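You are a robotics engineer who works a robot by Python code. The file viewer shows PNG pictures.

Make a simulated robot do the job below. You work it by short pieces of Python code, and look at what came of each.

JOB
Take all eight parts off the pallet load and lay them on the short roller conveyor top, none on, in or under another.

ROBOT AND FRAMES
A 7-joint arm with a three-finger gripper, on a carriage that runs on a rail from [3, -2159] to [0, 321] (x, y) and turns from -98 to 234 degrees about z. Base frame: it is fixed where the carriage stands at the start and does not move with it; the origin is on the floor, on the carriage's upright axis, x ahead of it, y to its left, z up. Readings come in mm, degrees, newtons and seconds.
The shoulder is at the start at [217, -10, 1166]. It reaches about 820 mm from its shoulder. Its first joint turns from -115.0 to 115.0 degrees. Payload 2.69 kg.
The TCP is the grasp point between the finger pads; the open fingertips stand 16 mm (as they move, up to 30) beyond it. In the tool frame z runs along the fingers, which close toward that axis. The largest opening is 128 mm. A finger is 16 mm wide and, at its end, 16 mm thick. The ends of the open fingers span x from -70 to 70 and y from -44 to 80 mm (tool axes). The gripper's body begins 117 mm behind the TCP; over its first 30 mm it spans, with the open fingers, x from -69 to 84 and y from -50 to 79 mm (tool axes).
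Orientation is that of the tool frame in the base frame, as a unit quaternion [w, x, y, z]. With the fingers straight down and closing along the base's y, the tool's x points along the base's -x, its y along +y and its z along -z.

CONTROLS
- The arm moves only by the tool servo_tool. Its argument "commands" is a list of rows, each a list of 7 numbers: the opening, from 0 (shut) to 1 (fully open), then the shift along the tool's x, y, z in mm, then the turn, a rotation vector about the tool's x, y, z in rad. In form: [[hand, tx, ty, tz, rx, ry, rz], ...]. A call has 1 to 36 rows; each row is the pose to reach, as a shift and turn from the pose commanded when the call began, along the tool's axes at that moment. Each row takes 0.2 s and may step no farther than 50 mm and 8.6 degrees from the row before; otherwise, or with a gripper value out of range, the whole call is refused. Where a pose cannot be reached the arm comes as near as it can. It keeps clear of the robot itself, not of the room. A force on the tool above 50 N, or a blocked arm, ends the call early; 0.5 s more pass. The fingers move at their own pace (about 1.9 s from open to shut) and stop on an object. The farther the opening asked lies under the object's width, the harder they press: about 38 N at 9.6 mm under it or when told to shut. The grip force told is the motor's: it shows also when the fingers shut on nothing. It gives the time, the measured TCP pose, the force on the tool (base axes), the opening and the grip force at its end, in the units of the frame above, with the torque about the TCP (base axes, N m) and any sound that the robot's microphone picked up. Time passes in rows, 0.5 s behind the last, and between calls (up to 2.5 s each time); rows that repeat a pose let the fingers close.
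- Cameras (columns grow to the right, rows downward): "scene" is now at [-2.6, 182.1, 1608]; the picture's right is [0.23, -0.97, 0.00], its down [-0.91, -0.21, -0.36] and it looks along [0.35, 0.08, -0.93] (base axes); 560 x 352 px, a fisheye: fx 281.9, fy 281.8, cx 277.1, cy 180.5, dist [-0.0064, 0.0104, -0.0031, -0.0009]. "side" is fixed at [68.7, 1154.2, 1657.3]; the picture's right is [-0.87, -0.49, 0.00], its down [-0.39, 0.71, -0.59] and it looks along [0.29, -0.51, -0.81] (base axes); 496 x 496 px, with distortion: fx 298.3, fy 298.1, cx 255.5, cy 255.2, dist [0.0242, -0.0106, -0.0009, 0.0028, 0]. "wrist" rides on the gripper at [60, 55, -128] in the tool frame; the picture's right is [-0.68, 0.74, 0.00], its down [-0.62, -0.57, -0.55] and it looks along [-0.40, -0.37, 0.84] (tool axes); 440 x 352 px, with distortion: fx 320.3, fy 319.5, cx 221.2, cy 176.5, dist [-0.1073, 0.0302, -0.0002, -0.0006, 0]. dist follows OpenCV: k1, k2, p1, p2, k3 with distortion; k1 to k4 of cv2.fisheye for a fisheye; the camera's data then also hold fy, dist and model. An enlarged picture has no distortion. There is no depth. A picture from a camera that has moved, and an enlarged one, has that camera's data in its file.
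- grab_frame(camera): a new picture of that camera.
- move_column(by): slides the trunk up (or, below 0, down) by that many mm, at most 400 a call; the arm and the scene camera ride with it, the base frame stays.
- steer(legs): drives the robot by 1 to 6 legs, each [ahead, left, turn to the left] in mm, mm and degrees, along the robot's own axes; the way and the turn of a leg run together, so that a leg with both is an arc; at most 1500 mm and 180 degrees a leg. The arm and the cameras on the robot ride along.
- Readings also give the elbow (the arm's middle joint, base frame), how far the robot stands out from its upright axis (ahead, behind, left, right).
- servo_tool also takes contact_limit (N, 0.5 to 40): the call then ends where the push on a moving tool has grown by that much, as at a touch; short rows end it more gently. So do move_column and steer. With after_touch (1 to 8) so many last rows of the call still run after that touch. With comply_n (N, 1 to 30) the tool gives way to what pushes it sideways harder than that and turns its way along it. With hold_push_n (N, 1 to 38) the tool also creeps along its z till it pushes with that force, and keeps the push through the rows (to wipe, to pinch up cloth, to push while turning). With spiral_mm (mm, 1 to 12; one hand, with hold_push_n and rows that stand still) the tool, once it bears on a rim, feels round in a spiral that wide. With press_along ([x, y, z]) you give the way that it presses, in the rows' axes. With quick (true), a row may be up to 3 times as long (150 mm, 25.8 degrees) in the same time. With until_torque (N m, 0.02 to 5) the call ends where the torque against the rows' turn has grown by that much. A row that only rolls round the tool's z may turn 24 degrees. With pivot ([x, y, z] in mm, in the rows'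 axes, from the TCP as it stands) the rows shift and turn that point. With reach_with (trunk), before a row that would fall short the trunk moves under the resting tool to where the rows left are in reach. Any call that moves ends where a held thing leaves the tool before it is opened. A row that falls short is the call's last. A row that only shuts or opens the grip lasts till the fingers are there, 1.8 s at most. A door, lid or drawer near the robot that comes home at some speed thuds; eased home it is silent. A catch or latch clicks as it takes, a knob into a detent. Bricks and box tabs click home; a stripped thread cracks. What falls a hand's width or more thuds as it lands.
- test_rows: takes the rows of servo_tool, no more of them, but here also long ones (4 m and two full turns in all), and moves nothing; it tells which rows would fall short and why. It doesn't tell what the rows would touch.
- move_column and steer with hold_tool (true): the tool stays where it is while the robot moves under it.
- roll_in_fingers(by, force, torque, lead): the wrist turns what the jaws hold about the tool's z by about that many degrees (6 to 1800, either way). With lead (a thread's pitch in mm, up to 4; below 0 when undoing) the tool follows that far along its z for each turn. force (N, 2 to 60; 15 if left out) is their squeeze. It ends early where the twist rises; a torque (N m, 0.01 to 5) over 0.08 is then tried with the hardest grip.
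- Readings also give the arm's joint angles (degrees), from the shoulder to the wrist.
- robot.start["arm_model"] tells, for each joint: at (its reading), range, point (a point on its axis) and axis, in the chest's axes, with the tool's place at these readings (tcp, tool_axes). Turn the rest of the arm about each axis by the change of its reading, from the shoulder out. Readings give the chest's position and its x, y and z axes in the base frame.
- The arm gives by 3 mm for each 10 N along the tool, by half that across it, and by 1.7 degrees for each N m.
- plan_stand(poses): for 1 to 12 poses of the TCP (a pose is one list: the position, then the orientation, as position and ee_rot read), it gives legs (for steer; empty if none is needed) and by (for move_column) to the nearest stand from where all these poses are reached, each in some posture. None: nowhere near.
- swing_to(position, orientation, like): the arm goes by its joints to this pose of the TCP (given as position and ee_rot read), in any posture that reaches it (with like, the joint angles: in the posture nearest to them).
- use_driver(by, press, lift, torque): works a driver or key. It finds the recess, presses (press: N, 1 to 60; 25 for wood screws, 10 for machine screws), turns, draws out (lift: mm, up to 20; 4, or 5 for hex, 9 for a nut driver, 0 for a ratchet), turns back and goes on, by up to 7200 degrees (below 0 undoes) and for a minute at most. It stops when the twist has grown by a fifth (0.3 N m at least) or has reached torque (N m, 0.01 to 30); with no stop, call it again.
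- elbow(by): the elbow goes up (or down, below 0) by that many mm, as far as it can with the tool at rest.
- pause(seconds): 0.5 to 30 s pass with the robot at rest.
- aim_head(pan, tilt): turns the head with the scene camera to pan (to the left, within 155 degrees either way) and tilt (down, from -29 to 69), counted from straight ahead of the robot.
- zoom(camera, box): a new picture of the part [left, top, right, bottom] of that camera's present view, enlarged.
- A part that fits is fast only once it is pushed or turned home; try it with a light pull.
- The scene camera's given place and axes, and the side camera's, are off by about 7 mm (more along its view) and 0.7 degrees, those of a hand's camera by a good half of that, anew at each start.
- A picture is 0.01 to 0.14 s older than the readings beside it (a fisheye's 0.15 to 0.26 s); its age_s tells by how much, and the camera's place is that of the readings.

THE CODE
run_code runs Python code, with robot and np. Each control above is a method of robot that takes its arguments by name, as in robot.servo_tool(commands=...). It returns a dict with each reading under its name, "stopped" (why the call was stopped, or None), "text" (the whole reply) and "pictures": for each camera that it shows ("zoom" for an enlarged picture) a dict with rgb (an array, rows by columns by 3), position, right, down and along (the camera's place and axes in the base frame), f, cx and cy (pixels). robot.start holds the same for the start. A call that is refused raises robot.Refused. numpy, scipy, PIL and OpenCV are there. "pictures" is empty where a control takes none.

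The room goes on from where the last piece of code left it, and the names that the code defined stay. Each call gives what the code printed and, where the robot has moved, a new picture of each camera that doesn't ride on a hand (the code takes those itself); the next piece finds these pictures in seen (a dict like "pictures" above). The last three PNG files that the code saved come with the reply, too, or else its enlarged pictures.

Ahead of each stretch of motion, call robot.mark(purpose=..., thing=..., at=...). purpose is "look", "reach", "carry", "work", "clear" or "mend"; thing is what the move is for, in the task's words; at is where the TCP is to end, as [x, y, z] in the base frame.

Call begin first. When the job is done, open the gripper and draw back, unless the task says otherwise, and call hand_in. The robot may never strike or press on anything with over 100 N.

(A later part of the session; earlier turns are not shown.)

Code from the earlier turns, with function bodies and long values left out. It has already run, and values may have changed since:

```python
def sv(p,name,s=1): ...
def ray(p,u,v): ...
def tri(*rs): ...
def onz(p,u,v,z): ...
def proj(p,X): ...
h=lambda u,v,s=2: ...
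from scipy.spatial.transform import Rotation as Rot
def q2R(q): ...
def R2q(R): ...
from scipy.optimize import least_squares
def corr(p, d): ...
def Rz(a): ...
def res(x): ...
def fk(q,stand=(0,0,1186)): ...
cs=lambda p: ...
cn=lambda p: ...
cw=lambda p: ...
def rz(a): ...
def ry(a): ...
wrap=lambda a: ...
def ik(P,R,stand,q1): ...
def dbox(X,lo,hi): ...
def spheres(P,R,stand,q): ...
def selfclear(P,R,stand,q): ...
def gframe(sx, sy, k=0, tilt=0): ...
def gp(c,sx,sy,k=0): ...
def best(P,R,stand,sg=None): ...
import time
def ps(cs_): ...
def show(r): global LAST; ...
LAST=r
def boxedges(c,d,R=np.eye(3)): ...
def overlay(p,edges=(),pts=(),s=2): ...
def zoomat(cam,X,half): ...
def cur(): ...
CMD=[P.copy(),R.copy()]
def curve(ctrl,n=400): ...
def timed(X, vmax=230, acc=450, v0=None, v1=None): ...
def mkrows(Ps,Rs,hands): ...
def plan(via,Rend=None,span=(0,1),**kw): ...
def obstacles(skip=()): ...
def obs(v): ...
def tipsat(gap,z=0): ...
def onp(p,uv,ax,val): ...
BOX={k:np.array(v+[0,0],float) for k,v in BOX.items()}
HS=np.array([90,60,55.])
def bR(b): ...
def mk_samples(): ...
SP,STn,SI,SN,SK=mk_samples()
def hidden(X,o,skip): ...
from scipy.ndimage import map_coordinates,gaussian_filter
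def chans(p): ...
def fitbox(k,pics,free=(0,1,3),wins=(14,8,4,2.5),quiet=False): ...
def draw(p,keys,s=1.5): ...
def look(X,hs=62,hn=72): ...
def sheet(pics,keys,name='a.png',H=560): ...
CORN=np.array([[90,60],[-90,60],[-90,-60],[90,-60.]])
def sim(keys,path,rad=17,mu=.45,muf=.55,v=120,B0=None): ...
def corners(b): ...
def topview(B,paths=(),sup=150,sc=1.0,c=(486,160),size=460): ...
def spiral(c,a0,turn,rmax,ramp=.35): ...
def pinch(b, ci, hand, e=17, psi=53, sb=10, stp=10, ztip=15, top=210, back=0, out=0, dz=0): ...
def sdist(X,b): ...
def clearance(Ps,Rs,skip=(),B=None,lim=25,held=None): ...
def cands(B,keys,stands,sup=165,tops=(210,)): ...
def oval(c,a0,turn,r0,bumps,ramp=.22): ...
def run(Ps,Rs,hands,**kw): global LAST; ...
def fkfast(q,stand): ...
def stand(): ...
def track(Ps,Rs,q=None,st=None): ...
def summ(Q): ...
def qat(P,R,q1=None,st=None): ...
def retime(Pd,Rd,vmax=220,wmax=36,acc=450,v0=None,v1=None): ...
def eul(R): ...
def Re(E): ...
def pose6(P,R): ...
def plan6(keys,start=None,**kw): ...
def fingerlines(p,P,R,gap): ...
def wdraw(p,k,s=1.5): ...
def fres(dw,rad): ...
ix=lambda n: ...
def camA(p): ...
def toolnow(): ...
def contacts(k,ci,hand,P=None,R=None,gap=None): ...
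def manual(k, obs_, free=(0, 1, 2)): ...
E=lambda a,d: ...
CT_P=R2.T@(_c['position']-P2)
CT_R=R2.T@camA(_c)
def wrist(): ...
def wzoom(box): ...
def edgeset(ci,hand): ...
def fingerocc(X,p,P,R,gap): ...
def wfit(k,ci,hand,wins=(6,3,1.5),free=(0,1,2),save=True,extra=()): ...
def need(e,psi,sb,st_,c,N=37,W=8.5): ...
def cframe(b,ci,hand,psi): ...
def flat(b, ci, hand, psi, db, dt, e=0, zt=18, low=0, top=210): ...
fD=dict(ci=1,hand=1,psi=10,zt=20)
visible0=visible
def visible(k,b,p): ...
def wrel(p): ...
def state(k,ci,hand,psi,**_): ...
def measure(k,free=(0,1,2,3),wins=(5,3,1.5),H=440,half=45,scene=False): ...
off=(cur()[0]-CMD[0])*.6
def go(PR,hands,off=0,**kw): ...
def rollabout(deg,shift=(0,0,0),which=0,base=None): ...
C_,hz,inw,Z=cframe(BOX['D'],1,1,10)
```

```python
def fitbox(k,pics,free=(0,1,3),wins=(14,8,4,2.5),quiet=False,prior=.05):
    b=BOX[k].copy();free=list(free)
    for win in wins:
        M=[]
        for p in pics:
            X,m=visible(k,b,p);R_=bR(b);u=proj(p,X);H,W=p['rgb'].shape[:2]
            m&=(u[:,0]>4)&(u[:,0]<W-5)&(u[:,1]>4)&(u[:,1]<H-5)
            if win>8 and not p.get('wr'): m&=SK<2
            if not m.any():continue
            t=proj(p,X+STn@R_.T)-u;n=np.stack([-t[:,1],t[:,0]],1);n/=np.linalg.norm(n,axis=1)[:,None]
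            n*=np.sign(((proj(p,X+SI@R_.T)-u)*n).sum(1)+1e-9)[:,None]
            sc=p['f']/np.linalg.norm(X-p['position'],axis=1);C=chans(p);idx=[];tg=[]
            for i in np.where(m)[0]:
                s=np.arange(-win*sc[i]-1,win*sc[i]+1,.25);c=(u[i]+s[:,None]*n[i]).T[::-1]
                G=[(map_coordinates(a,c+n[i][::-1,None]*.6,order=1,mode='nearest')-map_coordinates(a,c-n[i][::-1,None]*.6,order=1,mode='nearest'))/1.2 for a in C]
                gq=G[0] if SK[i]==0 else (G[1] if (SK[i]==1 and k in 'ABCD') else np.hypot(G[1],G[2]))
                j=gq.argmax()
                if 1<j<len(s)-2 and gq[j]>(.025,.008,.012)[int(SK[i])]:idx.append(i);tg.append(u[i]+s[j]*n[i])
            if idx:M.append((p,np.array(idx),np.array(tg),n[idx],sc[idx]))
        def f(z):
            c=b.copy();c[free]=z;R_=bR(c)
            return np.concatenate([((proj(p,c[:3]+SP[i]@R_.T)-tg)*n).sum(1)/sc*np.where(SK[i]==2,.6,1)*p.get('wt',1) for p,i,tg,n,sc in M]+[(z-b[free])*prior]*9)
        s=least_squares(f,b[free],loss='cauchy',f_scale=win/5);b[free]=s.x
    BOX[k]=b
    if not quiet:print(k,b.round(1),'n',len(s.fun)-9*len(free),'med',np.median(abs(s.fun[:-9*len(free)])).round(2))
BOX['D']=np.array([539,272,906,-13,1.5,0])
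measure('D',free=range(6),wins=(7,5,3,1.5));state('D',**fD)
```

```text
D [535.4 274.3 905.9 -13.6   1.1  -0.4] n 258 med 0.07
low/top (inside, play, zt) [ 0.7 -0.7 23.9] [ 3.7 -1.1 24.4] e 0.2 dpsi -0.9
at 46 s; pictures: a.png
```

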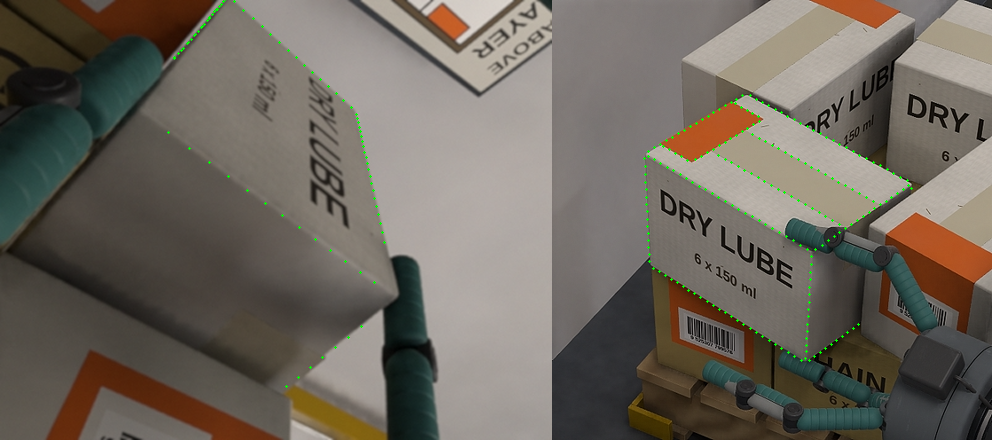

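```python
C_,hz,inw,Z=cframe(BOX['D'],1,1,10)
A_=[rollabout(-a,inw*s,which=2) for a,s in ((2.5,.5),(5.5,1),(6,1))]
B_=[rollabout(a,inw*s,base=A_[-1]) for a,s in ((2.5,.5),(5.5,1),(6.5,1))]
r=go(A_,1.);measure('D',free=range(6),wins=(7,5,3,1.5));state('D',**fD)
r=go(B_,1.);measure('D',free=range(6),wins=(7,5,3,1.5));state('D',**fD)
```

```text
t 46.8 P [471.4, 377.4, 905.6] off [-0.   1.6  1. ] [ 0.4 -0.1  0.1] F [-0.2, 3.2, 0.8] T [0.12, 0.02, -0.05] gap 127.5 0.1 q [ -74  136   94  111   38 -149   49] cz 1183
D [539.1 264.4 905.5  -7.7  -0.5   0. ] n 270 med 0.1
low/top (inside, play, zt) [-4.5 -3.2 26.7] [-8.9  1.4 27. ] e -0.1 dpsi -7.3
t 47.9 P [470.6, 368.0, 907.9] off [-0.1  0.2 -0.8] [-0.   0.  -0.2] F [0.4, -0.2, 0.1] T [0.0, -0.03, 0.03] gap 127.5 0.1 q [ -69  135   94  112   32 -150   53] cz 1189
D [540.4 260.5 904.4  -5.6  -0.3   0. ] n 264 med 0.09
low/top (inside, play, zt) [-8.5 -2.7 27.8] [ 0.   0.7 26.4] e 0.0 dpsi -9.5
at 48 s; pictures: scene, side, a.png
```

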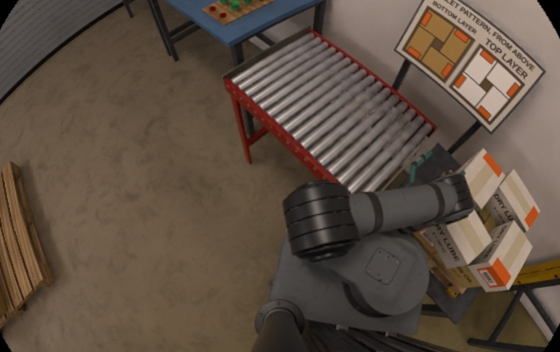

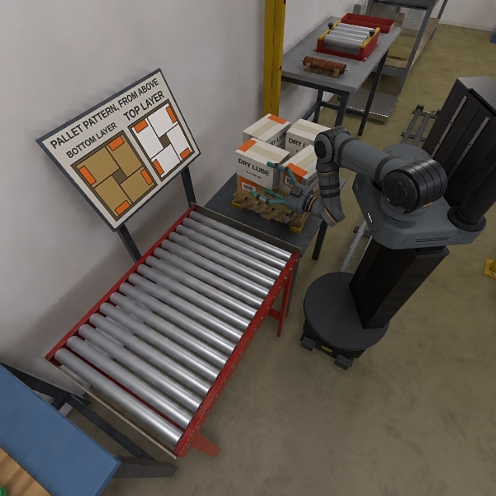

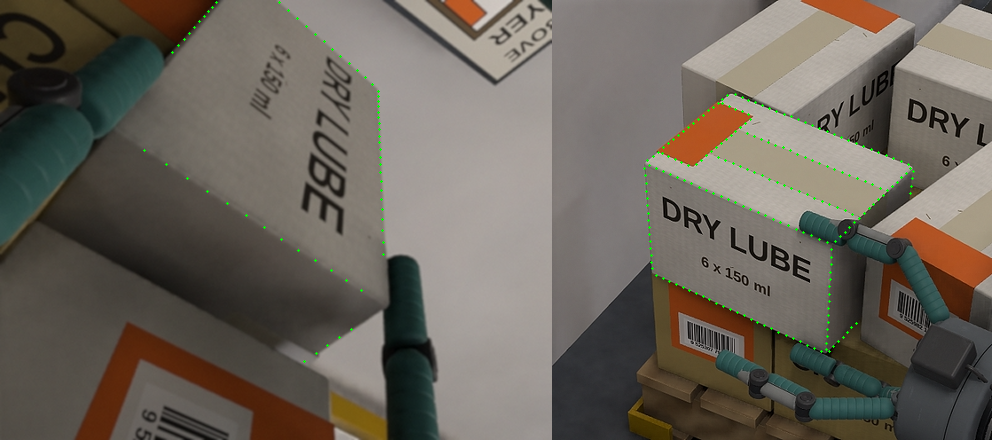

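```python
def cr(a,b): return np.stack([a[...,1]*b[...,2]-a[...,2]*b[...,1],a[...,2]*b[...,0]-a[...,0]*b[...,2],a[...,0]*b[...,1]-a[...,1]*b[...,0]],-1)
nrm=lambda a:np.sqrt((a*a).sum(-1))
def boxsd(L):
    q=abs(L)-HS;qp=np.maximum(q,0);d=nrm(qp);return d,qp*np.sign(L)/(d[...,None]+1e-9)
def sim3(trajs,pars,sup,T,dt=6e-4,hand=1):
    # box at the origin; trajs: lists of (t,P,R,grip force); pars: (mu,mus,kr,W,torsion)
    n=len(trajs)*len(pars);ts=np.arange(0,T,dt);PP=[];RR=[];GG=[]
    for tr in trajs:
        t=np.array([a[0] for a in tr]);tc=np.clip(ts,t[0],t[-1]);rv=np.array([Rot.from_matrix(a[2]@tr[0][2].T).as_rotvec() for a in tr])
        Y=np.c_[np.array([a[1] for a in tr]),rv,[a[3] for a in tr]];Y=gaussian_filter(np.stack([np.interp(tc,t,Y[:,i]) for i in range(7)],1),(.06/dt,0),mode='nearest')
        PP.append(Y[:,:3]);RR.append(Rot.from_rotvec(Y[:,3:6]).as_matrix()@tr[0][2]);GG.append(Y[:,6])
    PP,RR,GG=[np.stack(a,1) for a in (PP,RR,GG)];ti=np.repeat(range(len(trajs)),len(pars));mu,mus,kr,W,tor=np.tile(np.array(pars,float),(len(trajs),1)).T[...,None]
    an=np.radians([-30 if hand>0 else 90,210]);rd=np.stack([np.cos(an),np.sin(an),0*an],1)
    m=W/9810;I=m*np.array([2208,3708,3900.]);X=np.zeros((n,3));X[:,2]=-W[:,0]/len(sup)/60;Q=np.tile(np.eye(3),(n,1,1));v=np.zeros((n,3));w_=v.copy();hx=v.copy();hr=v.copy()
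    u=np.zeros((n,2));du=u.copy();g=np.zeros((n,1));fs=np.zeros((n,2,3));ss=np.zeros((n,len(sup),2));ts_=np.zeros((n,2));hv=v.copy();hw=v.copy();log=[]
    for i in range(1,len(ts)):
        R=RR[i,ti];z=R[:,:,2];z=z+cr(hr,z);r_=np.einsum('nij,kj->nki',R,rd);r_=r_+cr(hr[:,None],r_);P=PP[i,ti]+hx
        dR=RR[i]@RR[i-1].transpose(0,2,1);om=(np.stack([dR[:,2,1],dR[:,0,2],dR[:,1,0]],1)/dt)[ti]+hw;pv=((PP[i]-PP[i-1])/dt)[ti]+hv
        tip=P[:,None]+r_*(71.8+u)[...,None]+z[:,None]*(14-.8*u)[...,None]
        L0=np.einsum('nki,nij->nkj',tip-X[:,None],Q);zl=np.einsum('ni,nij->nj',z,Q)[:,None]
        lo=np.zeros((n,2));hi=lo+60
        for _ in range(11):
            a=(lo+hi)/2;d,nl=boxsd(L0-a[...,None]*zl);up=(nl*zl).sum(-1)-(a-12)*4e-4>0;lo=np.where(up,a,lo);hi=np.where(up,hi,a)
        nn=np.einsum('nij,nkj->nki',Q,nl);C=tip-a[...,None]*z[:,None]-nn*d[...,None]
        vr=pv[:,None]+cr(om[:,None],C-P[:,None])+du[...,None]*(r_-.8*z[:,None])-v[:,None]-cr(w_[:,None],C-X[:,None]);vn=(vr*nn).sum(-1)
        N=np.maximum(0,np.where(d<8,100*(8-d)-.05*vn,0));fs+=60*vr*dt;fs-=nn*(fs*nn).sum(-1)[...,None];ts_+=3000*((om-w_)[:,None]*nn).sum(-1)*dt
        sc=np.minimum(1,N/(np.hypot(nrm(fs)/mu,ts_/tor)+1e-9));fs*=sc[...,None];ts_*=sc
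        f=fs-nn*N[...,None];F=f.sum(1);Tq=(cr(C-X[:,None],f)+nn*ts_[...,None]).sum(1)
        hv=(-.17*F-hx)/.06;hw=(-3e-5*cr(C-P[:,None],f).sum(1)-hr)/.06;hx+=hv*dt;hr+=hw*dt
        g=np.minimum(0,g+dt*np.clip(3*(kr*(u-g).mean(1,keepdims=True)-GG[i,ti][:,None]),-30,30))
        du=(-(f*(r_-.8*z[:,None])).sum(-1)-kr*(u-g))/.25;u+=du*dt
        rs=np.einsum('nij,kj->nki',Q,sup);vs=v[:,None]+cr(w_[:,None],rs);pen=-55-(X[:,None,2]+rs[...,2]);Ns=np.maximum(0,np.where(pen>0,60*pen-.08*vs[...,2],0))
        ss-=40*vs[...,:2]*dt;ss*=np.minimum(1,mus*Ns/(nrm(ss)+1e-9))[...,None];f2=np.concatenate([ss,Ns[...,None]],-1)
        F2=F+f2.sum(1);F2[:,2]-=W[:,0];v+=dt*(F2/m-3*v);w_+=dt*((Tq+cr(rs,f2).sum(1))/I-3*w_);X+=v*dt;Q+=dt*cr(w_[:,None],Q.transpose(0,2,1)).transpose(0,2,1)
        if i%50==0:U,_,Vt=np.linalg.svd(Q);Q=U@Vt;log.append(dict(t=ts[i],X=X.copy(),rv=np.degrees(Rot.from_matrix(Q).as_rotvec()),N=N,c=(HS-abs(L0-a[...,None]*zl))[...,:2],F=-F,T=-hr/3e-2*-1,Ns=Ns.sum(1)))
    return log
O6=np.zeros(6)
def supN(oa,ob): return np.array([[-90,60-oa,-55],[90,60-ob,-55],[90,-60,-55],[-90,-60,-55.]])
PARS=[(mu,.45,kr,9.5,3) for mu in (.48,.58) for kr in (12,25)]
fl=lambda db,dt,low,e=0,psi=10,zt=23,ci=1:flat(O6,ci,1,psi,db,dt,e=e,zt=zt,low=low)
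tr=[(0,*fl(4,-11,1),0),(.3,*fl(4,-11,-1),0),(.5,*fl(4,-11,-1),0),(1.3,*fl(6,13.8,-2),0),(1.8,*fl(6,13.8,-2),0),(2.4,*fl(20,14.8,-2),0)]
t=time.time();lg=sim3([tr],PARS,supN(50,3),2.9);print(time.time()-t)
def at(lg,t):return min(lg,key=lambda l:abs(l['t']-t))
for t in (1.75,2.85):
    l=at(lg,t);print(t);print(np.c_[l['c'][:,:,1],l['N'],l['X'],l['rv'],l['F'],l['T'][:,0]].round(1))
pc=lambda dz,e=17:pinch(O6,0,1,e=e,psi=55.3,sb=9,stp=10.6,ztip=13,dz=dz)
lg=sim3([[(0,*pc(0),0),(.3,*pc(1.5),0),(.6,*pc(1.5),32.5),(1,*pc(1.5),32.5),(1.1,*pc(2.5),38),(1.8,*pc(13.5),38)]],PARS,supN(50,20),2.5)
for t in (1,2.45):
    l=at(lg,t);print(t);print(np.c_[l['N'],l['X'],l['rv'],l['F']].round(1))
```

```text
2.1759660243988037
1.75
[[-4.3  1.7  5.1  3.5  1.4 -6.6 -0.   0.   0.   2.4 -2.   2.5 -1.6  0. ]
 [-4.7  1.4  4.6  3.3  1.6 -6.8 -0.   0.   0.   2.4 -1.8  2.6 -1.2  0. ]
 [-4.2  1.6  5.2  3.7  1.6 -6.7 -0.   0.   0.   2.3 -2.1  2.4 -1.8 -0. ]
 [-4.7  1.2  4.6  3.4  1.8 -6.9 -0.   0.   0.   2.4 -2.   2.6 -1.3  0. ]]
2.85
[[ -3.5  -8.    4.1   0.    5.8 -13.5  -0.    0.    0.    6.   -1.9   1.4  -3.7   0.2]
 [ -3.9  -8.3   3.9   0.    6.  -13.6  -0.    0.    0.    6.1  -1.9   1.5  -3.5   0.2]
 [ -3.4  -7.9   4.1   0.    6.2 -13.7  -0.    0.    0.    5.8  -2.    1.4  -3.8   0.2]
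 [ -3.9  -8.3   3.9   0.    6.4 -13.7  -0.    0.    0.    6.   -2.    1.5  -3.4   0.2]]
1
[[36.8 34.   0.2 -0.4  0.2  0.  -0.2 -0.3 -1.9 -1.  -4.9]
 [37.3 34.2  0.2 -0.5  0.1  0.  -0.1 -0.3 -1.7 -0.9 -5.1]
 [36.9 34.1  0.1 -0.3  0.3  0.  -0.2 -0.2 -1.8 -1.1 -5. ]
 [37.2 34.3  0.1 -0.3  0.2  0.1 -0.2 -0.2 -1.7 -1.1 -5.1]]
2.45
[[45.2 38.3 -0.3 -0.6  6.   0.9 -3.3 -0.6 -0.8 -0.4 -7.5]
 [45.6 38.3 -0.3 -0.7  5.8  1.1 -3.  -0.4 -0.7 -0.4 -7.7]
 [48.4 37.1  1.6 -1.4  5.6  1.2 -2.8  0.7 -0.1 -0.  -9.3]
 [48.6 37.1  1.8 -2.1  5.4  1.4 -2.5  1.1 -0.  -0.  -9.4]]
at 48 s; pictures: none, as the robot has not moved
```

```python
def plays(P,R,hand=1):
    an=np.radians([-30 if hand>0 else 90,210]);o=[]
    for a in an:
        X=P+R@[71.8*np.cos(a),71.8*np.sin(a),14]-np.arange(0,60,.25)[:,None]*R[:,2];d,n=boxsd(X);i=d.argmin();o.append((d[i]-8)/max(.3,abs(n[i,2])))
    return np.array(o)
def seat(P,R,which=0,play=0):
    P=P.copy()
    for _ in range(6):P[2]+=(plays(P,R)[which]-play)*(1 if which==0 else -1)
    return P,R
def spin(PR,piv,ax,deg,shift=(0,0,0)):
    Q=Rot.from_rotvec(np.array(ax)/np.linalg.norm(ax)*np.radians(deg)).as_matrix();return piv+Q@(PR[0]-piv)+shift,Q@PR[1]
PARS=[(.45,.45,12,9.5,1),(.55,.35,22,9.5,1)]
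trs=[];lab=[]
for psi in (30,50):
  C_,hz,inw,Z=cframe(O6,0,1,psi)
  for e0,d in ((-14,5),(-20,9)):
    for push in (0,8):
      a=seat(*flat(O6,0,1,psi,d,d,e=e0,zt=45,low=4));piv=C_+d*inw-55*Z
      trs.append([(0,*a,0),(.2,a[0]+2*Z,a[1],0)]+[(.2+f,*spin(a,piv,np.cross(Z,hz),-e0*f,2*Z+push*f*inw),0) for f in np.linspace(.2,1,5)]);lab.append(('up-skew',psi,e0,d,push,plays(*a).round(1)[1]))
  for press in (4,7):
    for d in (8,14):
      a=seat(*flat(O6,0,1,psi,-11,d,zt=30,low=-6),1);piv=C_+d*inw+55*Z
      trs.append([(0,*a,0),(.3,a[0]-press*Z,a[1],0)]+[(.3+f,*spin(a,piv,hz,-(d+15)/2.1*f,-press*Z),0) for f in np.linspace(.2,1,5)]);lab.append(('press',psi,press,d))
lg=sim3(trs,PARS,supN(22,22),1.6);l=lg[-1]
for i,s in enumerate(lab):print(s,*[f"| in {l['c'][j].min(1).round(1)} N {l['N'][j].round()} mv {nrm(l['X'][j]):.0f} tilt {nrm(l['rv'][j,:2]):.1f}" for j in (2*i,2*i+1)])
```

```text
('up-skew', 30, -14, 5, 0, np.float64(-2.0)) | in [-0.1 -0.1] N [16.  3.] mv 3 tilt 0.0 | in [-2.2 -2.9] N [2. 7.] mv 9 tilt 0.0
('up-skew', 30, -14, 5, 8, np.float64(-2.0)) | in [-0.1 -0. ] N [15.  4.] mv 9 tilt 0.0 | in [-0.  -0.1] N [31.  1.] mv 13 tilt 0.0
('up-skew', 30, -20, 9, 0, np.float64(-3.8)) | in [-0.1 -0. ] N [ 0. 19.] mv 9 tilt 0.1 | in [-0.1 -0.2] N [12. 19.] mv 15 tilt 0.2
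('up-skew', 30, -20, 9, 8, np.float64(-3.8)) | in [-0.1 -0.1] N [ 0. 19.] mv 14 tilt 0.1 | in [ 0.2 -0.2] N [ 0. 36.] mv 21 tilt 0.2
('press', 30, 4, 8) | in [ 7.5 -0.1] N [ 0. 28.] mv 0 tilt 0.2 | in [ 7.5 -0.1] N [28. 10.] mv 4 tilt 0.2
('press', 30, 4, 14) | in [10.6 -0. ] N [13. 12.] mv 0 tilt 0.2 | in [6.9 0.5] N [ 0. 42.] mv 12 tilt 0.1
('press', 30, 7, 8) | in [-0.  -0.2] N [ 0. 28.] mv 0 tilt 0.5 | in [ 4.5 -0.1] N [ 0. 44.] mv 0 tilt 0.4
('press', 30, 7, 14) | in [13.3 -0. ] N [ 0. 27.] mv 0 tilt 0.3 | in [10.1  0. ] N [16. 25.] mv 5 tilt 0.3
('up-skew', 50, -14, 5, 0, np.float64(-1.4)) | in [-0.1 -0.1] N [22.  0.] mv 5 tilt 0.0 | in [-2.5 -2.5] N [3. 3.] mv 7 tilt 0.0
('up-skew', 50, -14, 5, 8, np.float64(-1.4)) | in [-0.1 -0.1] N [22.  0.] mv 10 tilt 0.0 | in [-2.5 -2.5] N [4. 4.] mv 14 tilt 0.0
('up-skew', 50, -20, 9, 0, np.float64(-2.4)) | in [-0.1 -0.1] N [ 0. 23.] mv 7 tilt 0.1 | in [-2.1 -3. ] N [0. 6.] mv 11 tilt 0.0
('up-skew', 50, -20, 9, 8, np.float64(-2.4)) | in [-0.1 -0.1] N [ 0. 23.] mv 12 tilt 0.0 | in [-1.9 -2.7] N [3. 9.] mv 18 tilt 0.0
('press', 50, 4, 8) | in [ 7.7 -0.1] N [14. 10.] mv 0 tilt 0.1 | in [ 2.6 -0.1] N [27.  9.] mv 2 tilt 1.0
('press', 50, 4, 14) | in [ 9.9 -0.1] N [ 0. 27.] mv 0 tilt 0.2 | in [ 8.3 -0.1] N [26. 10.] mv 14 tilt 0.5
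('press', 50, 7, 8) | in [-0.  -0.2] N [ 0. 29.] mv 0 tilt 0.5 | in [ 4.2 -0.1] N [ 0. 45.] mv 1 tilt 0.6
('press', 50, 7, 14) | in [ 9.1 -0.1] N [ 0. 28.] mv 0 tilt 0.4 | in [11.3 -0.1] N [16. 24.] mv 2 tilt 0.6
at 48 s; pictures: none, as the robot has not moved
```

```python
def sim3(trajs,pars,sup,T,dt=5e-4,hand=1,ci=0):
    # pars: (mu,mus,kr,W,torsion)
    n=len(trajs)*len(pars);ts=np.arange(0,T,dt);PP=[];RR=[];GG=[]
    for tr in trajs:
        t=np.array([a[0] for a in tr]);tc=np.clip(ts,t[0],t[-1]);rv=np.array([Rot.from_matrix(a[2]@tr[0][2].T).as_rotvec() for a in tr])
        Y=np.c_[np.array([a[1] for a in tr]),rv,[a[3] for a in tr]];Y=gaussian_filter(np.stack([np.interp(tc,t,Y[:,i]) for i in range(7)],1),(.04/dt,0),mode='nearest')
        PP.append(Y[:,:3]);RR.append(Rot.from_rotvec(Y[:,3:6]).as_matrix()@tr[0][2]);GG.append(Y[:,6])
    PP,RR,GG=[np.stack(a,1) for a in (PP,RR,GG)];ti=np.repeat(range(len(trajs)),len(pars));mu,mus,kr,W,tor=np.tile(np.array(pars,float),(len(trajs),1)).T[...,None]
    an=np.radians([-30 if hand>0 else 90,210]*2);rd=np.stack([np.cos(an),np.sin(an),0*an],1);bias=np.array([1,1,-1,-1])*.035
    m=W/9810;I=m*np.array([2208,3708,3900.]);X=np.zeros((n,3));X[:,2]=-W[:,0]/len(sup)/60;Q=np.tile(np.eye(3),(n,1,1));v=np.zeros((n,3));w_=v.copy();hx=v.copy();hr=v.copy()
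    u=np.zeros((n,4));du=u.copy();g=np.zeros((n,1));fs=np.zeros((n,4,3));ss=np.zeros((n,len(sup),2));ts_=np.zeros((n,4));hv=v.copy();hw=v.copy();log=[]
    for i in range(1,len(ts)):
        R=RR[i,ti];z=R[:,:,2];z=z+cr(hr,z);r_=rd@R.transpose(0,2,1);r_=r_+cr(hr[:,None],r_);P=PP[i,ti]+hx
        dR=RR[i]@RR[i-1].transpose(0,2,1);om=(np.stack([dR[:,2,1],dR[:,0,2],dR[:,1,0]],1)/dt)[ti]+hw;pv=((PP[i]-PP[i-1])/dt)[ti]+hv
        tip=P[:,None]+r_*(71.8+u)[...,None]+z[:,None]*(14-.8*g)[...,None]
        L0=(tip-X[:,None])@Q;zl=z[:,None]@Q;a=np.full((n,4),30.);st=15
        for _ in range(12):
            d,nl=boxsd(L0-a[...,None]*zl);a=a+st*np.sign((nl*zl).sum(-1)-bias);st/=2
        nl=nl-np.where(a>.1,(nl*zl).sum(-1),0)[...,None]*zl
        nn=nl@Q.transpose(0,2,1);C=tip-a[...,None]*z[:,None]-nn*d[...,None]
        vr=pv[:,None]+cr(om[:,None],C-P[:,None])+du[...,None]*r_-v[:,None]-cr(w_[:,None],C-X[:,None])
        N=np.maximum(0,45*(8-d));fs+=30*vr*dt;fs-=nn*(fs*nn).sum(-1)[...,None];ts_+=1500*((om-w_)[:,None]*nn).sum(-1)*dt
        sc=np.minimum(1,N/(np.hypot(nrm(fs)/mu,ts_/tor)+1e-9));fs*=sc[...,None];ts_*=sc
        f=fs-nn*N[...,None];F=f.sum(1);Tq=(cr(C-X[:,None],f)+nn*ts_[...,None]).sum(1)
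        hv=(-.17*F-hx)/.06;hw=(-3e-5*cr(C-P[:,None],f).sum(1)-hr)/.06;hx+=hv*dt;hr+=hw*dt
        g=np.minimum(0,g+dt*np.clip(3*(kr*(u-g).mean(1,keepdims=True)-GG[i,ti][:,None]),-30,30))
        fr=-(f*r_).sum(-1);du=(fr+np.roll(fr,2,1)-kr*(u-g))/.2;u+=du*dt
        rs=sup@Q.transpose(0,2,1);vs=v[:,None]+cr(w_[:,None],rs);pen=-55-(X[:,None,2]+rs[...,2]);Ns=np.maximum(0,np.where(pen>0,60*pen-.08*vs[...,2],0))
        ss-=40*vs[...,:2]*dt;ss*=np.minimum(1,mus*Ns/(nrm(ss)+1e-9))[...,None];f2=np.concatenate([ss,Ns[...,None]],-1)
        F2=F+f2.sum(1);F2[:,2]-=W[:,0];v+=dt*(F2/m-3*v);w_+=dt*((Tq+cr(rs,f2).sum(1))/I-3*w_);X+=v*dt;Q+=dt*cr(w_[:,None],Q.transpose(0,2,1)).transpose(0,2,1)
        if i%60==0:
            U,_,Vt=np.linalg.svd(Q);Q=U@Vt;iw=-hand*cr(np.array([0,0,1.])+0*zl,zl);iw/=nrm(iw)[...,None]
            log.append(dict(t=ts[i],X=X.copy(),rv=np.degrees(Rot.from_matrix(Q).as_rotvec()),N=N[:,:2]+N[:,2:],d=((L0[:,:2]-np.r_[CORN[ci],0])*iw).sum(-1),F=-F,T=hr/3e-2,Ns=Ns.sum(1),e=-np.degrees(np.arcsin(zl[:,0,2]))))
    return log
def rep(l,lab,k):
    for i,s in enumerate(lab):print(s,*[f"| d {l['d'][j].round().astype(int)} N {l['N'][j].round().astype(int)} mv {nrm(l['X'][j]):.0f} e {l['e'][j]:.0f}" for j in range(k*i,k*i+k)])
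trs=[];lab=[]
for psi in (12,35):
  C_,hz,inw,Z=cframe(O6,0,1,psi)
  for db,push in ((8,3),(16,0),(16,8)):
      a=flat(O6,0,1,psi,db,-12,zt=25,low=1);piv=C_+db*inw-63*Z
      trs.append([(0,*a,0),(.2,a[0]+3*Z,a[1],0)]+[(.2+f,*spin(a,piv,hz,(db+16)/2.1*f,3*Z+push*f*inw),0) for f in np.linspace(.2,1,5)]);lab.append(('roll',psi,db,push))
  for press in (3,6):
    for d in (8,14):
      a=seat(*flat(O6,0,1,psi,-11,d,zt=25,low=-6),1);piv=C_+d*inw+55*Z
      trs.append([(0,*a,0),(.3,a[0]-press*Z,a[1],0)]+[(.3+f,*spin(a,piv,hz,-(d+15)/2.1*f,-press*Z+3*f*inw),0) for f in np.linspace(.2,1,5)]);lab.append(('press',psi,press,d))
rep(sim3(trs,PARS,supN(22,22),1.6)[-1],lab,2)
```

```text
('roll', 12, 8, 3) | d [-4  1] N [6 3] mv 13 e -0 | d [-4  0] N [5 3] mv 14 e -0
('roll', 12, 16, 0) | d [-4  1] N [5 3] mv 18 e -0 | d [-5  0] N [4 3] mv 18 e -0
('roll', 12, 16, 8) | d [-4  1] N [5 3] mv 25 e -0 | d [-4  0] N [5 3] mv 26 e -0
('press', 12, 3, 8) | d [12  6] N [ 9 18] mv 2 e -0 | d [10  6] N [15 26] mv 3 e -0
('press', 12, 3, 14) | d [17 12] N [ 9 18] mv 2 e -0 | d [12  8] N [15 26] mv 10 e 0
('press', 12, 6, 8) | d [14  6] N [ 5 24] mv 0 e 0 | d [13  7] N [11 33] mv 1 e 0
('press', 12, 6, 14) | d [20 12] N [ 5 24] mv 0 e 0 | d [19 12] N [11 33] mv 1 e 0
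('roll', 35, 8, 3) | d [-4  1] N [6 4] mv 14 e -0 | d [-4  0] N [5 3] mv 15 e -0
('roll', 35, 16, 0) | d [-4  1] N [5 3] mv 20 e -0 | d [-5  0] N [4 3] mv 20 e -0
('roll', 35, 16, 8) | d [-4  1] N [6 4] mv 27 e -0 | d [-5  0] N [5 3] mv 28 e -0
('press', 35, 3, 8) | d [12  7] N [ 9 18] mv 2 e 0 | d [10  6] N [15 25] mv 3 e 0
('press', 35, 3, 14) | d [18 12] N [ 9 18] mv 2 e 0 | d [12  8] N [14 25] mv 13 e 0
('press', 35, 6, 8) | d [14  6] N [ 5 24] mv 0 e 0 | d [13  7] N [11 32] mv 1 e 0
('press', 35, 6, 14) | d [20 12] N [ 4 25] mv 0 e 0 | d [19 12] N [11 33] mv 1 e 0
at 48 s; pictures: none, as the robot has not moved
```

```python
PARS=[(.42,.45,12,9.5,.3),(.55,.33,24,9.5,.3),(.5,.42,17,7,.3)]
trs=[];lab=[];psi=8
C_,hz,inw,Z=cframe(O6,1,1,psi)
for press in (4,7):
  for d in (9,13,17):
      a=seat(*flat(O6,1,1,psi,-11,d,zt=27,low=-6),1);piv=C_+d*inw+55*Z
      tr=[(0,*a,0),(.3,a[0]-press*Z,a[1],0)]+[(.3+f*.8,*spin(a,piv,hz,-(d+14)/2.1*f,-press*Z+3*f*inw),0) for f in np.linspace(.2,1,5)]
      P,R=tr[-1][1:3];tr+=[(1.4,P,R,0),(1.6,P+press*Z,R,38),(2.4,P+50*Z,R,38)]
      trs.append(tr);lab.append((press,d))
lg=sim3(trs,PARS,supN(27,37),2.9,ci=1);rep(at(lg,1.35),lab,3);print(at(lg,.4)['F'][:,2].round(),at(lg,1.35)['rv'][:,0].round(1));rep(lg[-1],lab,3);print(lg[-1]['rv'][:3])
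```

```text
(4, 9) | d [13  8] N [ 8 20] mv 1 e -0 | d [-4  7] N [10 12] mv 6 e -1 | d [-2  7] N [13 15] mv 5 e -1
(4, 13) | d [16 11] N [ 7 19] mv 1 e -0 | d [-5  9] N [7 7] mv 7 e -1 | d [-5 10] N [8 8] mv 7 e -1
(4, 17) | d [ 0 12] N [16 17] mv 7 e -0 | d [-6 11] N [5 4] mv 8 e -0 | d [-6 11] N [5 3] mv 8 e -0
(7, 9) | d [15  8] N [ 3 25] mv 0 e -0 | d [1 8] N [15 30] mv 4 e -0 | d [14  8] N [ 6 30] mv 0 e -0
(7, 13) | d [19 11] N [ 2 25] mv 0 e -0 | d [-3 11] N [15 25] mv 6 e -1 | d [18 11] N [ 5 29] mv 0 e -0
(7, 17) | d [22 15] N [ 2 25] mv 0 e -0 | d [-6 14] N [ 7 13] mv 8 e -0 | d [-1 15] N [19 28] mv 7 e -0
[13. 14. 13. 13. 14. 13. 13. 14. 13. 22. 24. 23. 22. 24. 23. 22. 25. 23.] [ -0.1  -6.3  -5.6  -0.1  -7.9  -8.1  -7.   -9.1  -9.3  -0.1  -5.3  -0.2  -0.1  -8.6  -0.2  -0.1 -11.3  -9. ]
(4, 9) | d [13  8] N [49 39] mv 40 e -0 | d [-30 -32] N [0 0] mv 15 e -0 | d [-2  7] N [46 40] mv 48 e -1
(4, 13) | d [16 11] N [49 39] mv 40 e -0 | d [-32 -33] N [0 0] mv 17 e -0 | d [-31 -33] N [0 0] mv 17 e -0
(4, 17) | d [ 0 12] N [49 38] mv 48 e -1 | d [-30 -32] N [0 0] mv 18 e -0 | d [-30 -32] N [0 0] mv 18 e -0
(7, 9) | d [15  8] N [49 39] mv 36 e -0 | d [1 8] N [49 39] mv 42 e -0 | d [14  8] N [48 41] mv 38 e -0
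(7, 13) | d [18 11] N [49 39] mv 36 e -0 | d [-3 11] N [47 38] mv 45 e -1 | d [18 11] N [48 41] mv 38 e -0
(7, 17) | d [22 15] N [49 39] mv 37 e -0 | d [-31 -33] N [0 0] mv 19 e -0 | d [-1 14] N [47 40] mv 48 e -1
[[ 1.96  1.57  0.44]
 [-0.02 -0.    7.  ]
 [-4.82  1.07  4.65]]
at 48 s; pictures: none, as the robot has not moved
```

```python
def trial(ci,psi,zt,sup,combos,lift=False):
    trs=[];lab=[];C_,hz,inw,Z=cframe(O6,ci,1,psi)
    for press,d in combos:
      a=seat(*flat(O6,ci,1,psi,-11,d,zt=zt,low=-6),1);piv=C_+d*inw+55*Z
      tr=[(0,*a,0),(.3,a[0]-press*Z,a[1],0)]+[(.3+f*.8,*spin(a,piv,hz,-(d+14)/2.1*f,-press*Z+3*f*inw),0) for f in np.linspace(.2,1,5)]
      trs.append(tr);lab.append((press,d))
    l=sim3(trs,PARS,sup,1.4,ci=ci)[-1]
    for i,s in enumerate(lab):print(' ',s,*[f"| d {l['d'][j].round().astype(int)} P {l['F'][j,2]:.0f} tilt {nrm(l['rv'][j,:2]):.0f}" for j in range(3*i,3*i+3)])
cb=[(5,10),(7,13),(9,13),(9,17)]
print('long side faces hand, o=37');trial(0,8,30,supN(27,37),cb)
print('long side faces hand, o=27, psi 35');trial(0,35,20,supN(27,27),cb)
supE=lambda o:np.array([[90-o,60,-55],[90-o,-60,-55],[-90,-60,-55],[-90,60,-55.]])
print('end overhang beside fingers, o=25');trial(0,8,25,supE(25),cb)
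print('side overhang beside fingers, o=19');trial(1,8,25,supN(19,19),cb)
print('end faces hand, o=30');trial(1,8,24,supE(30)*[-1,1,1],cb)
```

```text
long side faces hand, o=37
  (5, 10) | d [15  8] P 16 tilt 0 | d [12  7] P 18 tilt 0 | d [14  8] P 17 tilt 0
  (7, 13) | d [18 11] P 23 tilt 0 | d [16 10] P 25 tilt 0 | d [18 11] P 24 tilt 0
  (9, 13) | d [19 11] P 30 tilt 0 | d [18 11] P 33 tilt 1 | d [19 11] P 31 tilt 1
  (9, 17) | d [23 15] P 30 tilt 0 | d [20 13] P 33 tilt 1 | d [23 15] P 32 tilt 1
long side faces hand, o=27, psi 35
  (5, 10) | d [15  8] P 16 tilt 0 | d [12  8] P 18 tilt 0 | d [14  8] P 17 tilt 0
  (7, 13) | d [19 11] P 23 tilt 0 | d [17 11] P 26 tilt 0 | d [18 11] P 24 tilt 0
  (9, 13) | d [19 11] P 30 tilt 0 | d [19 11] P 33 tilt 0 | d [19 11] P 32 tilt 0
  (9, 17) | d [23 15] P 30 tilt 0 | d [22 15] P 34 tilt 0 | d [23 15] P 32 tilt 0
end overhang beside fingers, o=25
  (5, 10) | d [15  8] P 16 tilt 0 | d [12  8] P 19 tilt 0 | d [14  8] P 17 tilt 0
  (7, 13) | d [19 11] P 23 tilt 0 | d [17 11] P 26 tilt 0 | d [18 11] P 25 tilt 0
  (9, 13) | d [19 11] P 30 tilt 0 | d [19 11] P 34 tilt 0 | d [19 11] P 32 tilt 0
  (9, 17) | d [23 15] P 31 tilt 0 | d [21 14] P 35 tilt 0 | d [23 15] P 33 tilt 0
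side overhang beside fingers, o=19
  (5, 10) | d [15  8] P 16 tilt 0 | d [6 8] P 16 tilt 2 | d [14  8] P 17 tilt 0
  (7, 13) | d [19 11] P 24 tilt 0 | d [16 11] P 27 tilt 0 | d [18 11] P 25 tilt 0
  (9, 13) | d [19 11] P 31 tilt 0 | d [19 11] P 34 tilt 0 | d [19 11] P 32 tilt 0
  (9, 17) | d [23 15] P 31 tilt 0 | d [21 14] P 35 tilt 0 | d [23 15] P 33 tilt 0
end faces hand, o=30
  (5, 10) | d [15  8] P 16 tilt 0 | d [12  8] P 19 tilt 0 | d [14  8] P 17 tilt 0
  (7, 13) | d [19 11] P 23 tilt 0 | d [17 11] P 26 tilt 0 | d [18 11] P 25 tilt 0
  (9, 13) | d [19 11] P 30 tilt 0 | d [19 11] P 34 tilt 0 | d [19 11] P 32 tilt 0
  (9, 17) | d [23 15] P 31 tilt 0 | d [22 14] P 34 tilt 0 | d [23 15] P 33 tilt 0
at 48 s; pictures: none, as the robot has not moved
```

```python
BOX['D'][[2,4,5]]=[904.7,0,0];pics=look([486,160,900],70,80)
for k in 'ABCD':fitbox(k,pics[:1],wins=(7,4,2))
fB=dict(ci=0,hand=1,psi=8,zt=21,top=330)
P,R=flat(BOX['B'],db=15,dt=12,**fB);print(pose6(P,R),clearance([P],[R]))
for y in (100,0,-100,-200):print(y,[(int(s),None if q is None else q.round().astype(int).tolist()) for s,q in (best(P,R,(y,34.6,z),1) for z in (1186,1100))])
sv(np.zeros((8,8,3),np.uint8),'a.png')
```

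```text
A [362.2 226.6 904.7  76.7   0.    0. ] n 186 med 0.22
B [428.   35.7 904.7 176.7   0.    0. ] n 126 med 0.22
C [ 607.8   97.9  904.7 -100.     0.     0. ] n 151 med 0.32
D [541.1 261.1 904.7  -5.5   0.    0. ] n 205 med 0.27
[ 311.97  -15.85  903.02   94.68    0.   -121.38] {'B': -1.5, 'F': 2.4}
100 [(39, [80, 16, 95, 74, -112, -125, -73]), (37, [90, 1, 77, 94, -110, -121, -76])]
0 [(33, [30, 74, 95, 73, -119, -127, -73]), (24, [20, 85, 80, 83, -113, -136, -66])]
-100 [(33, [0, 98, 95, 76, -116, -122, -76]), (25, [-10, 107, 79, 86, -110, -130, -69])]
-200 [(44, [0, 89, 93, 100, -120, -95, -100]), (31, [-10, 99, 75, 111, -117, -102, -93])]
at 48 s; pictures: a.png
```

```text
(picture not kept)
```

```python
c=pose6(*CMD);print(c)
Ps,Rs=plan6([(490,430,915,-5,0,0),(620,400,1110,0,10,-15),(520,200,1120,50,10,-75),(290,150,1075,92,3,-115)],vmax=230,wmax=40)
print(len(Ps),summ(track(Ps,Rs)),[min(clearance([p],[R_],lim=300).values()) for p,R_ in zip(Ps,Rs)],robot.test_rows(commands=mkrows(Ps,Rs,1))['text'])
```

```text
[470.74 367.8  908.65  -5.02   0.     3.61]
26 min [ -73   57   39   79  -83 -174  -24   11    0] max [ 54 134  94 142  45 -94  56 144   0] step [11  8 10  8 16 10 10] end [  54   57   68   79  -83 -174  -24] [4.9, 21.6, 35.9, 37.0, 31.0, 38.4, 59.0, 72.4, 68.9, 72.0, 75.2, 77.4, 79.5, 81.7, 78.9, 73.8, 68.8, 66.5, 59.7, 54.2, 49.7, 45.5, 42.0, 40.4, 39.7, 39.8] every row is in reach
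at 48 s; pictures: scene, side
```

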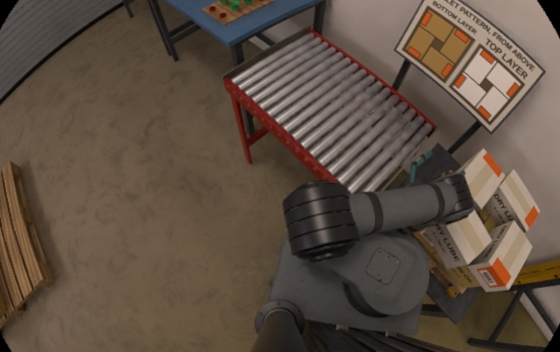

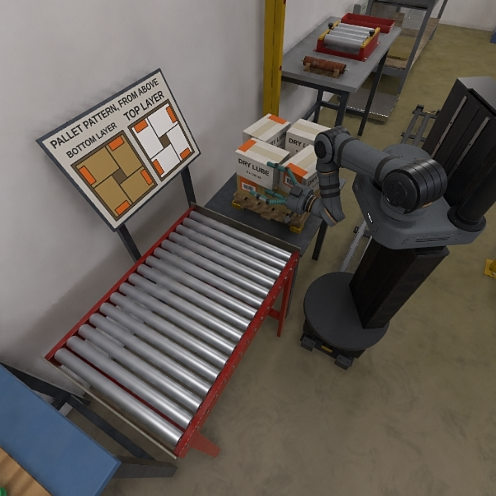

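```python
def rail(dy,turn=0):
    global LAST
    a=np.radians(stand()[1]);legs=([[dy*np.sin(a),dy*np.cos(a),0]] if dy else [])+([[0,0,turn]] if turn else [])
    Pm,Rm=cur();r=robot.steer(legs=[[float(v) for v in l] for l in legs]);LAST=r;Pn,Rn=cur();Q=Rn@Rm.T
    CMD[:]=[Pn+Q@(CMD[0]-Pm),Q@CMD[1]];print('rail',r['stopped'],'t',r['t'],np.round(stand(),1),r['position'],'F',r['force'],'gap',r['finger_gap'],r['gripper_force']);return r
def check(Ps,Rs,skip=(),held=None,rows=False):
    txt=robot.test_rows(commands=mkrows(Ps,Rs,1))['text'];print(len(Ps),summ(track(Ps,Rs)),txt)
    print('  clear',[round(min(clearance([p],[R_],skip,lim=900,held=held).values())) for p,R_ in zip(Ps,Rs)],clearance(Ps,Rs,skip,held=held,lim=20));return txt.startswith('every')
Ps,Rs=plan6([(490,430,915,-5,0,0),(620,400,1110,0,10,-15),(560,220,1120,35,12,-60),(420,130,1095,60,10,-95)],vmax=230,wmax=40)
robot.mark(purpose='reach',thing='right part of the top layer',at=[285,-20,905])
if check(Ps,Rs):
    r=run(Ps,Rs,1.);rail(-215)
    preB=pose6(*flat(BOX['B'],db=-34,dt=-14,low=-9,**fB))
    Ps,Rs=plan6([(300,-110,1060,85,5,-110),np.r_[preB[:3]+[-10,-65,5],preB[3:]],preB],vmax=200);print(preB);check(Ps,Rs)
```

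```text
22 min [ -73   72   38   80  -83 -151  -13   10    0] max [ 42 134  94 142  44 -91  56 144   0] step [11  8 10  7 16 11 10] end [  42   72   60   80  -81 -143  -13] every row is in reach
  clear [4, 21, 35, 38, 32, 38, 59, 78, 74, 78, 80, 81, 84, 85, 80, 74, 70, 71, 65, 56, 53, 52] {'A': 4.5, 'D': 5.3}
t 52.6 P [417.9, 129.5, 1096.2] off [-2.1 -0.5  1.2] [-0.2  0.   0.1] F [-0.3, -0.7, 0.3] T [0.02, -0.04, 0.0] gap 127.5 0.0 q [  42   73   61   78  -80 -145  -11] cz 1189
rail None t 54.9 [  98.2   34.9 1188.2] [418.5, -86.3, 1097.2] F [0.7, 1.0, 0.3] gap 127.5 0.1
[ 275.05  -18.88  917.86   94.68    0.   -110.75]
11 min [  41   50   61   50  -88 -174  -23   77    0] max [  63   72  100   78  -79 -146  -11  144    0] step [8 8 8 6 2 6 2] end [  41   71  100   50  -88 -173  -23] every row is in reach
  clear [83, 82, 80, 77, 72, 69, 64, 51, 25, 14, 12] {'B': 11.7}
at 55 s; pictures: scene, side
```

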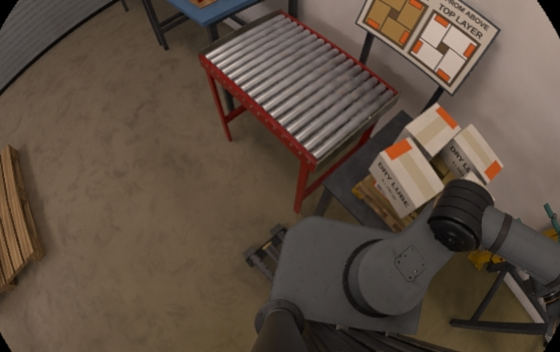

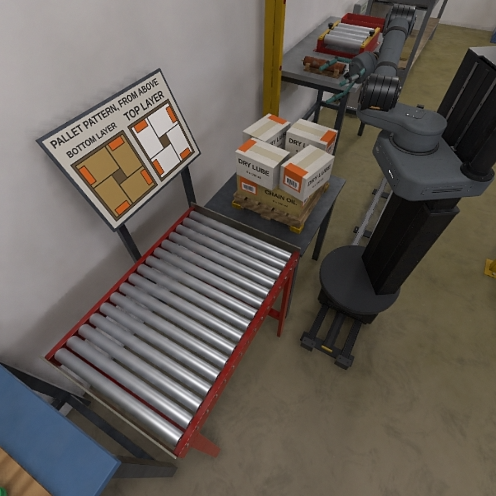

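```python
def swingpath(P,R,q1):
    q=qat(P,R,q1);qa=np.array(LAST['joint angles']);F=[fkfast(qa+(q-qa)*t,stand()) for t in np.linspace(0,1,14)]
    print(q.round(),[round(min(clearance([f[0]],[f[1]],lim=900).values())) for f in F],np.array([f[0] for f in F])[::4].round().tolist());return q
def swing(P,R,q):
    global LAST
    r=robot.swing_to(position=[float(v) for v in P],orientation=R2q(R),like=[float(v) for v in q]);LAST=r
    CMD[:]=cur() if r['stopped'] else [np.array(P,float),R];print('swing',r['stopped'],r['t'],cur()[0]-P,r['force'],r['joint angles'])
Pp,Rp=flat(BOX['B'],db=-42,dt=-22,low=-9,**{**fB,'zt':12});q=swingpath(Pp,Rp,80)
```

```text
[  80.   23.   92.   80. -121. -121.  -67.] [83, 71, 61, 52, 47, 42, 37, 32, 26, 19, 12, 8, 14, 18] [[420.0, -86.0, 1096.0], [395.0, -77.0, 1031.0], [351.0, -58.0, 974.0], [287.0, -35.0, 928.0]]
at 55 s; pictures: none, as the robot has not moved
```

```python
Pp,Rp=flat(BOX['B'],db=-36,dt=-16,low=-9,**{**fB,'zt':-22});q=swingpath(Pp,Rp,80)
swing(Pp,Rp,q)
def measure(k,free=(0,1,2,3),wins=(5,3,1.5),H=400,half=45,scene=False,box=None):
    wz=wrist() if box is None else wzoom(box);sp=cs(zoomat('side',BOX[k][:3],half));sp['wt']=.3;pics=[wz,sp]
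    if scene:pics.append(cn(zoomat('scene',BOX[k][:3],half+8)));pics[-1]['wt']=.3
    fitbox(k,pics,free=free,wins=wins);sheet(pics,k,H=H);return pics
measure('B');state('B',**fB)
```

```text
[  80.   24.   95.   67. -111. -137.  -54.] [83, 74, 66, 60, 57, 55, 53, 50, 46, 42, 38, 34, 31, 26] [[420.0, -86.0, 1096.0], [393.0, -86.0, 1033.0], [350.0, -78.0, 977.0], [293.0, -66.0, 929.0]]
swing None 56.9 [-0.96 -0.01  0.44] [-0.4, -0.6, -0.3] [81.5, 21.9, 95.2, 67.3, -111.0, -136.2, -54.3]
B [426.1  39.4 906.8 176.5   0.    0. ] n 208 med 0.05
low/top (inside, play, zt) [-35.   -7.7 -25.8] [-15.3   4.4 -26.5] e -0.3 dpsi 0.0
at 57 s; pictures: scene, side, a.png
```

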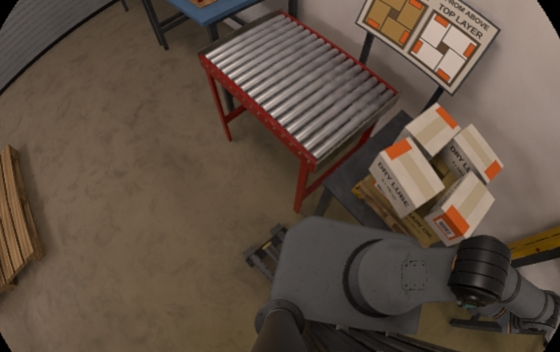

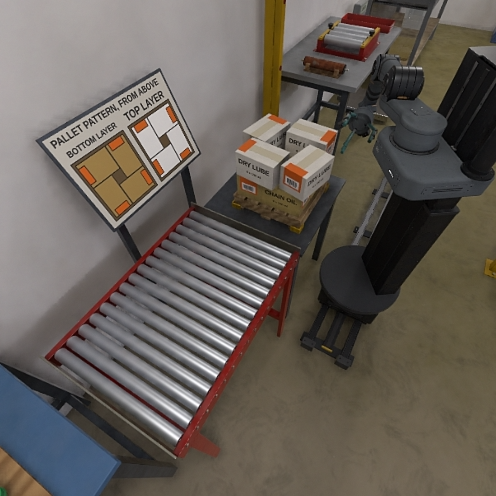

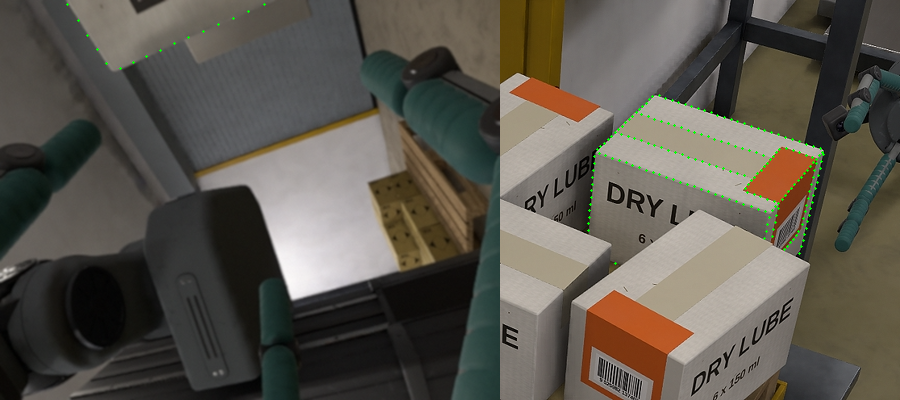

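```python
BOX['B']=np.array([427,37.5,904.7,176.6,0,0])
def flatT(b,db,dt,up,**kw):   # up: play of the upper finger over the top
    s=(dt-db)/124.4;return flat(b,db=db,dt=dt,low=124.4*np.sqrt(1-s*s)-126-up,**kw)
tgt=pose6(*flatT(BOX['B'],-14,12,5,**fB))
Ps,Rs=plan6([tgt],vmax=90,acc=250)
r=run(Ps,Rs,1.)
measure('B',free=(0,1,2),box=(0,0,400,320));state('B',**fB)
```

```text
t 58.3 P [297.4, -14.7, 918.8] off [ 0.2  0.3 -0.6] [-0.1 -0.1 -0. ] F [-0.8, -0.2, 0.8] T [0.01, 0.0, 0.02] gap 127.5 0.1 q [  74   27   92   78 -117 -123  -62] cz 1188
B [427.1  37.3 905.3 176.6   0.    0. ] n 214 med 0.08
low/top (inside, play, zt) [-13.7  -8.3  21.5] [12.   3.9 21.7] e 0.1 dpsi -0.0
at 58 s; pictures: scene, side, a.png
```

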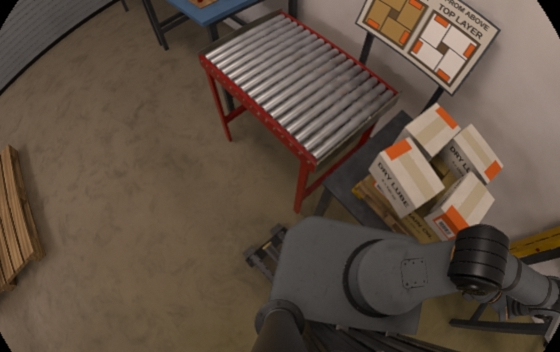

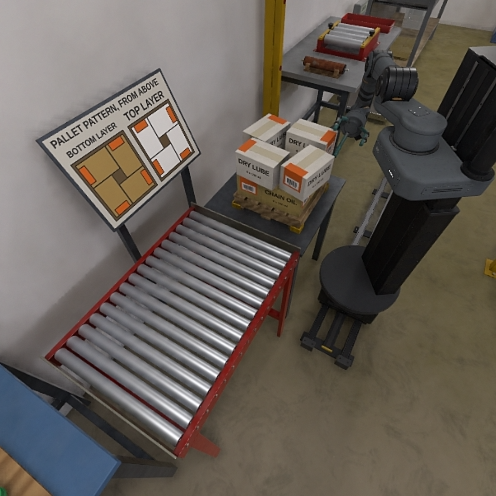

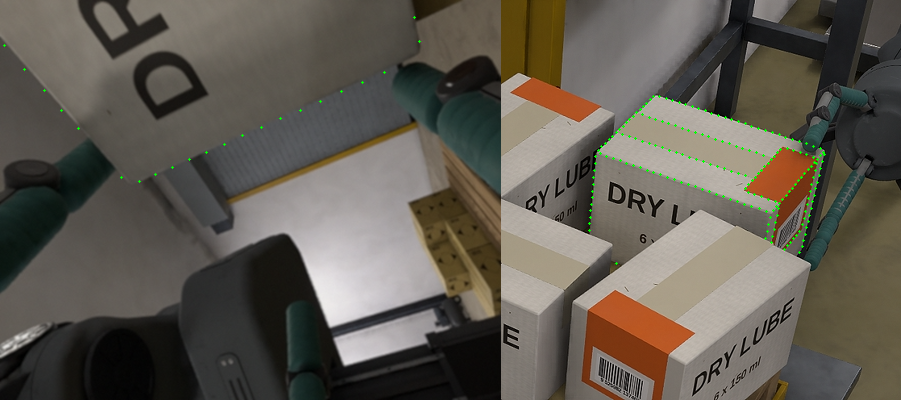

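```python
r=go([flatT(BOX['B'],a,12,u,**fB) for a,u in ((-13,1.5),(-12,-2),(-11,-5),(-10,-7))],1.)
measure('B',free=(0,1,2),box=(0,0,400,320));state('B',**fB)
```

```text
t 59.4 P [298.1, -14.7, 910.0] off [-1.   0.4  3.5] [ 0.5 -0.9  0.1] F [2.0, 0.9, 14.5] T [0.18, -0.49, 0.06] gap 127.5 0.7 q [  74   26   95   74 -115 -125  -63] cz 1189
B [426.2  37.9 904.4 176.6   0.    0. ] n 209 med 0.07
low/top (inside, play, zt) [-9.  -1.4 21.4] [11.  -1.9 20.5] e -0.5 dpsi 0.1
at 59 s; pictures: scene, side, a.png
```

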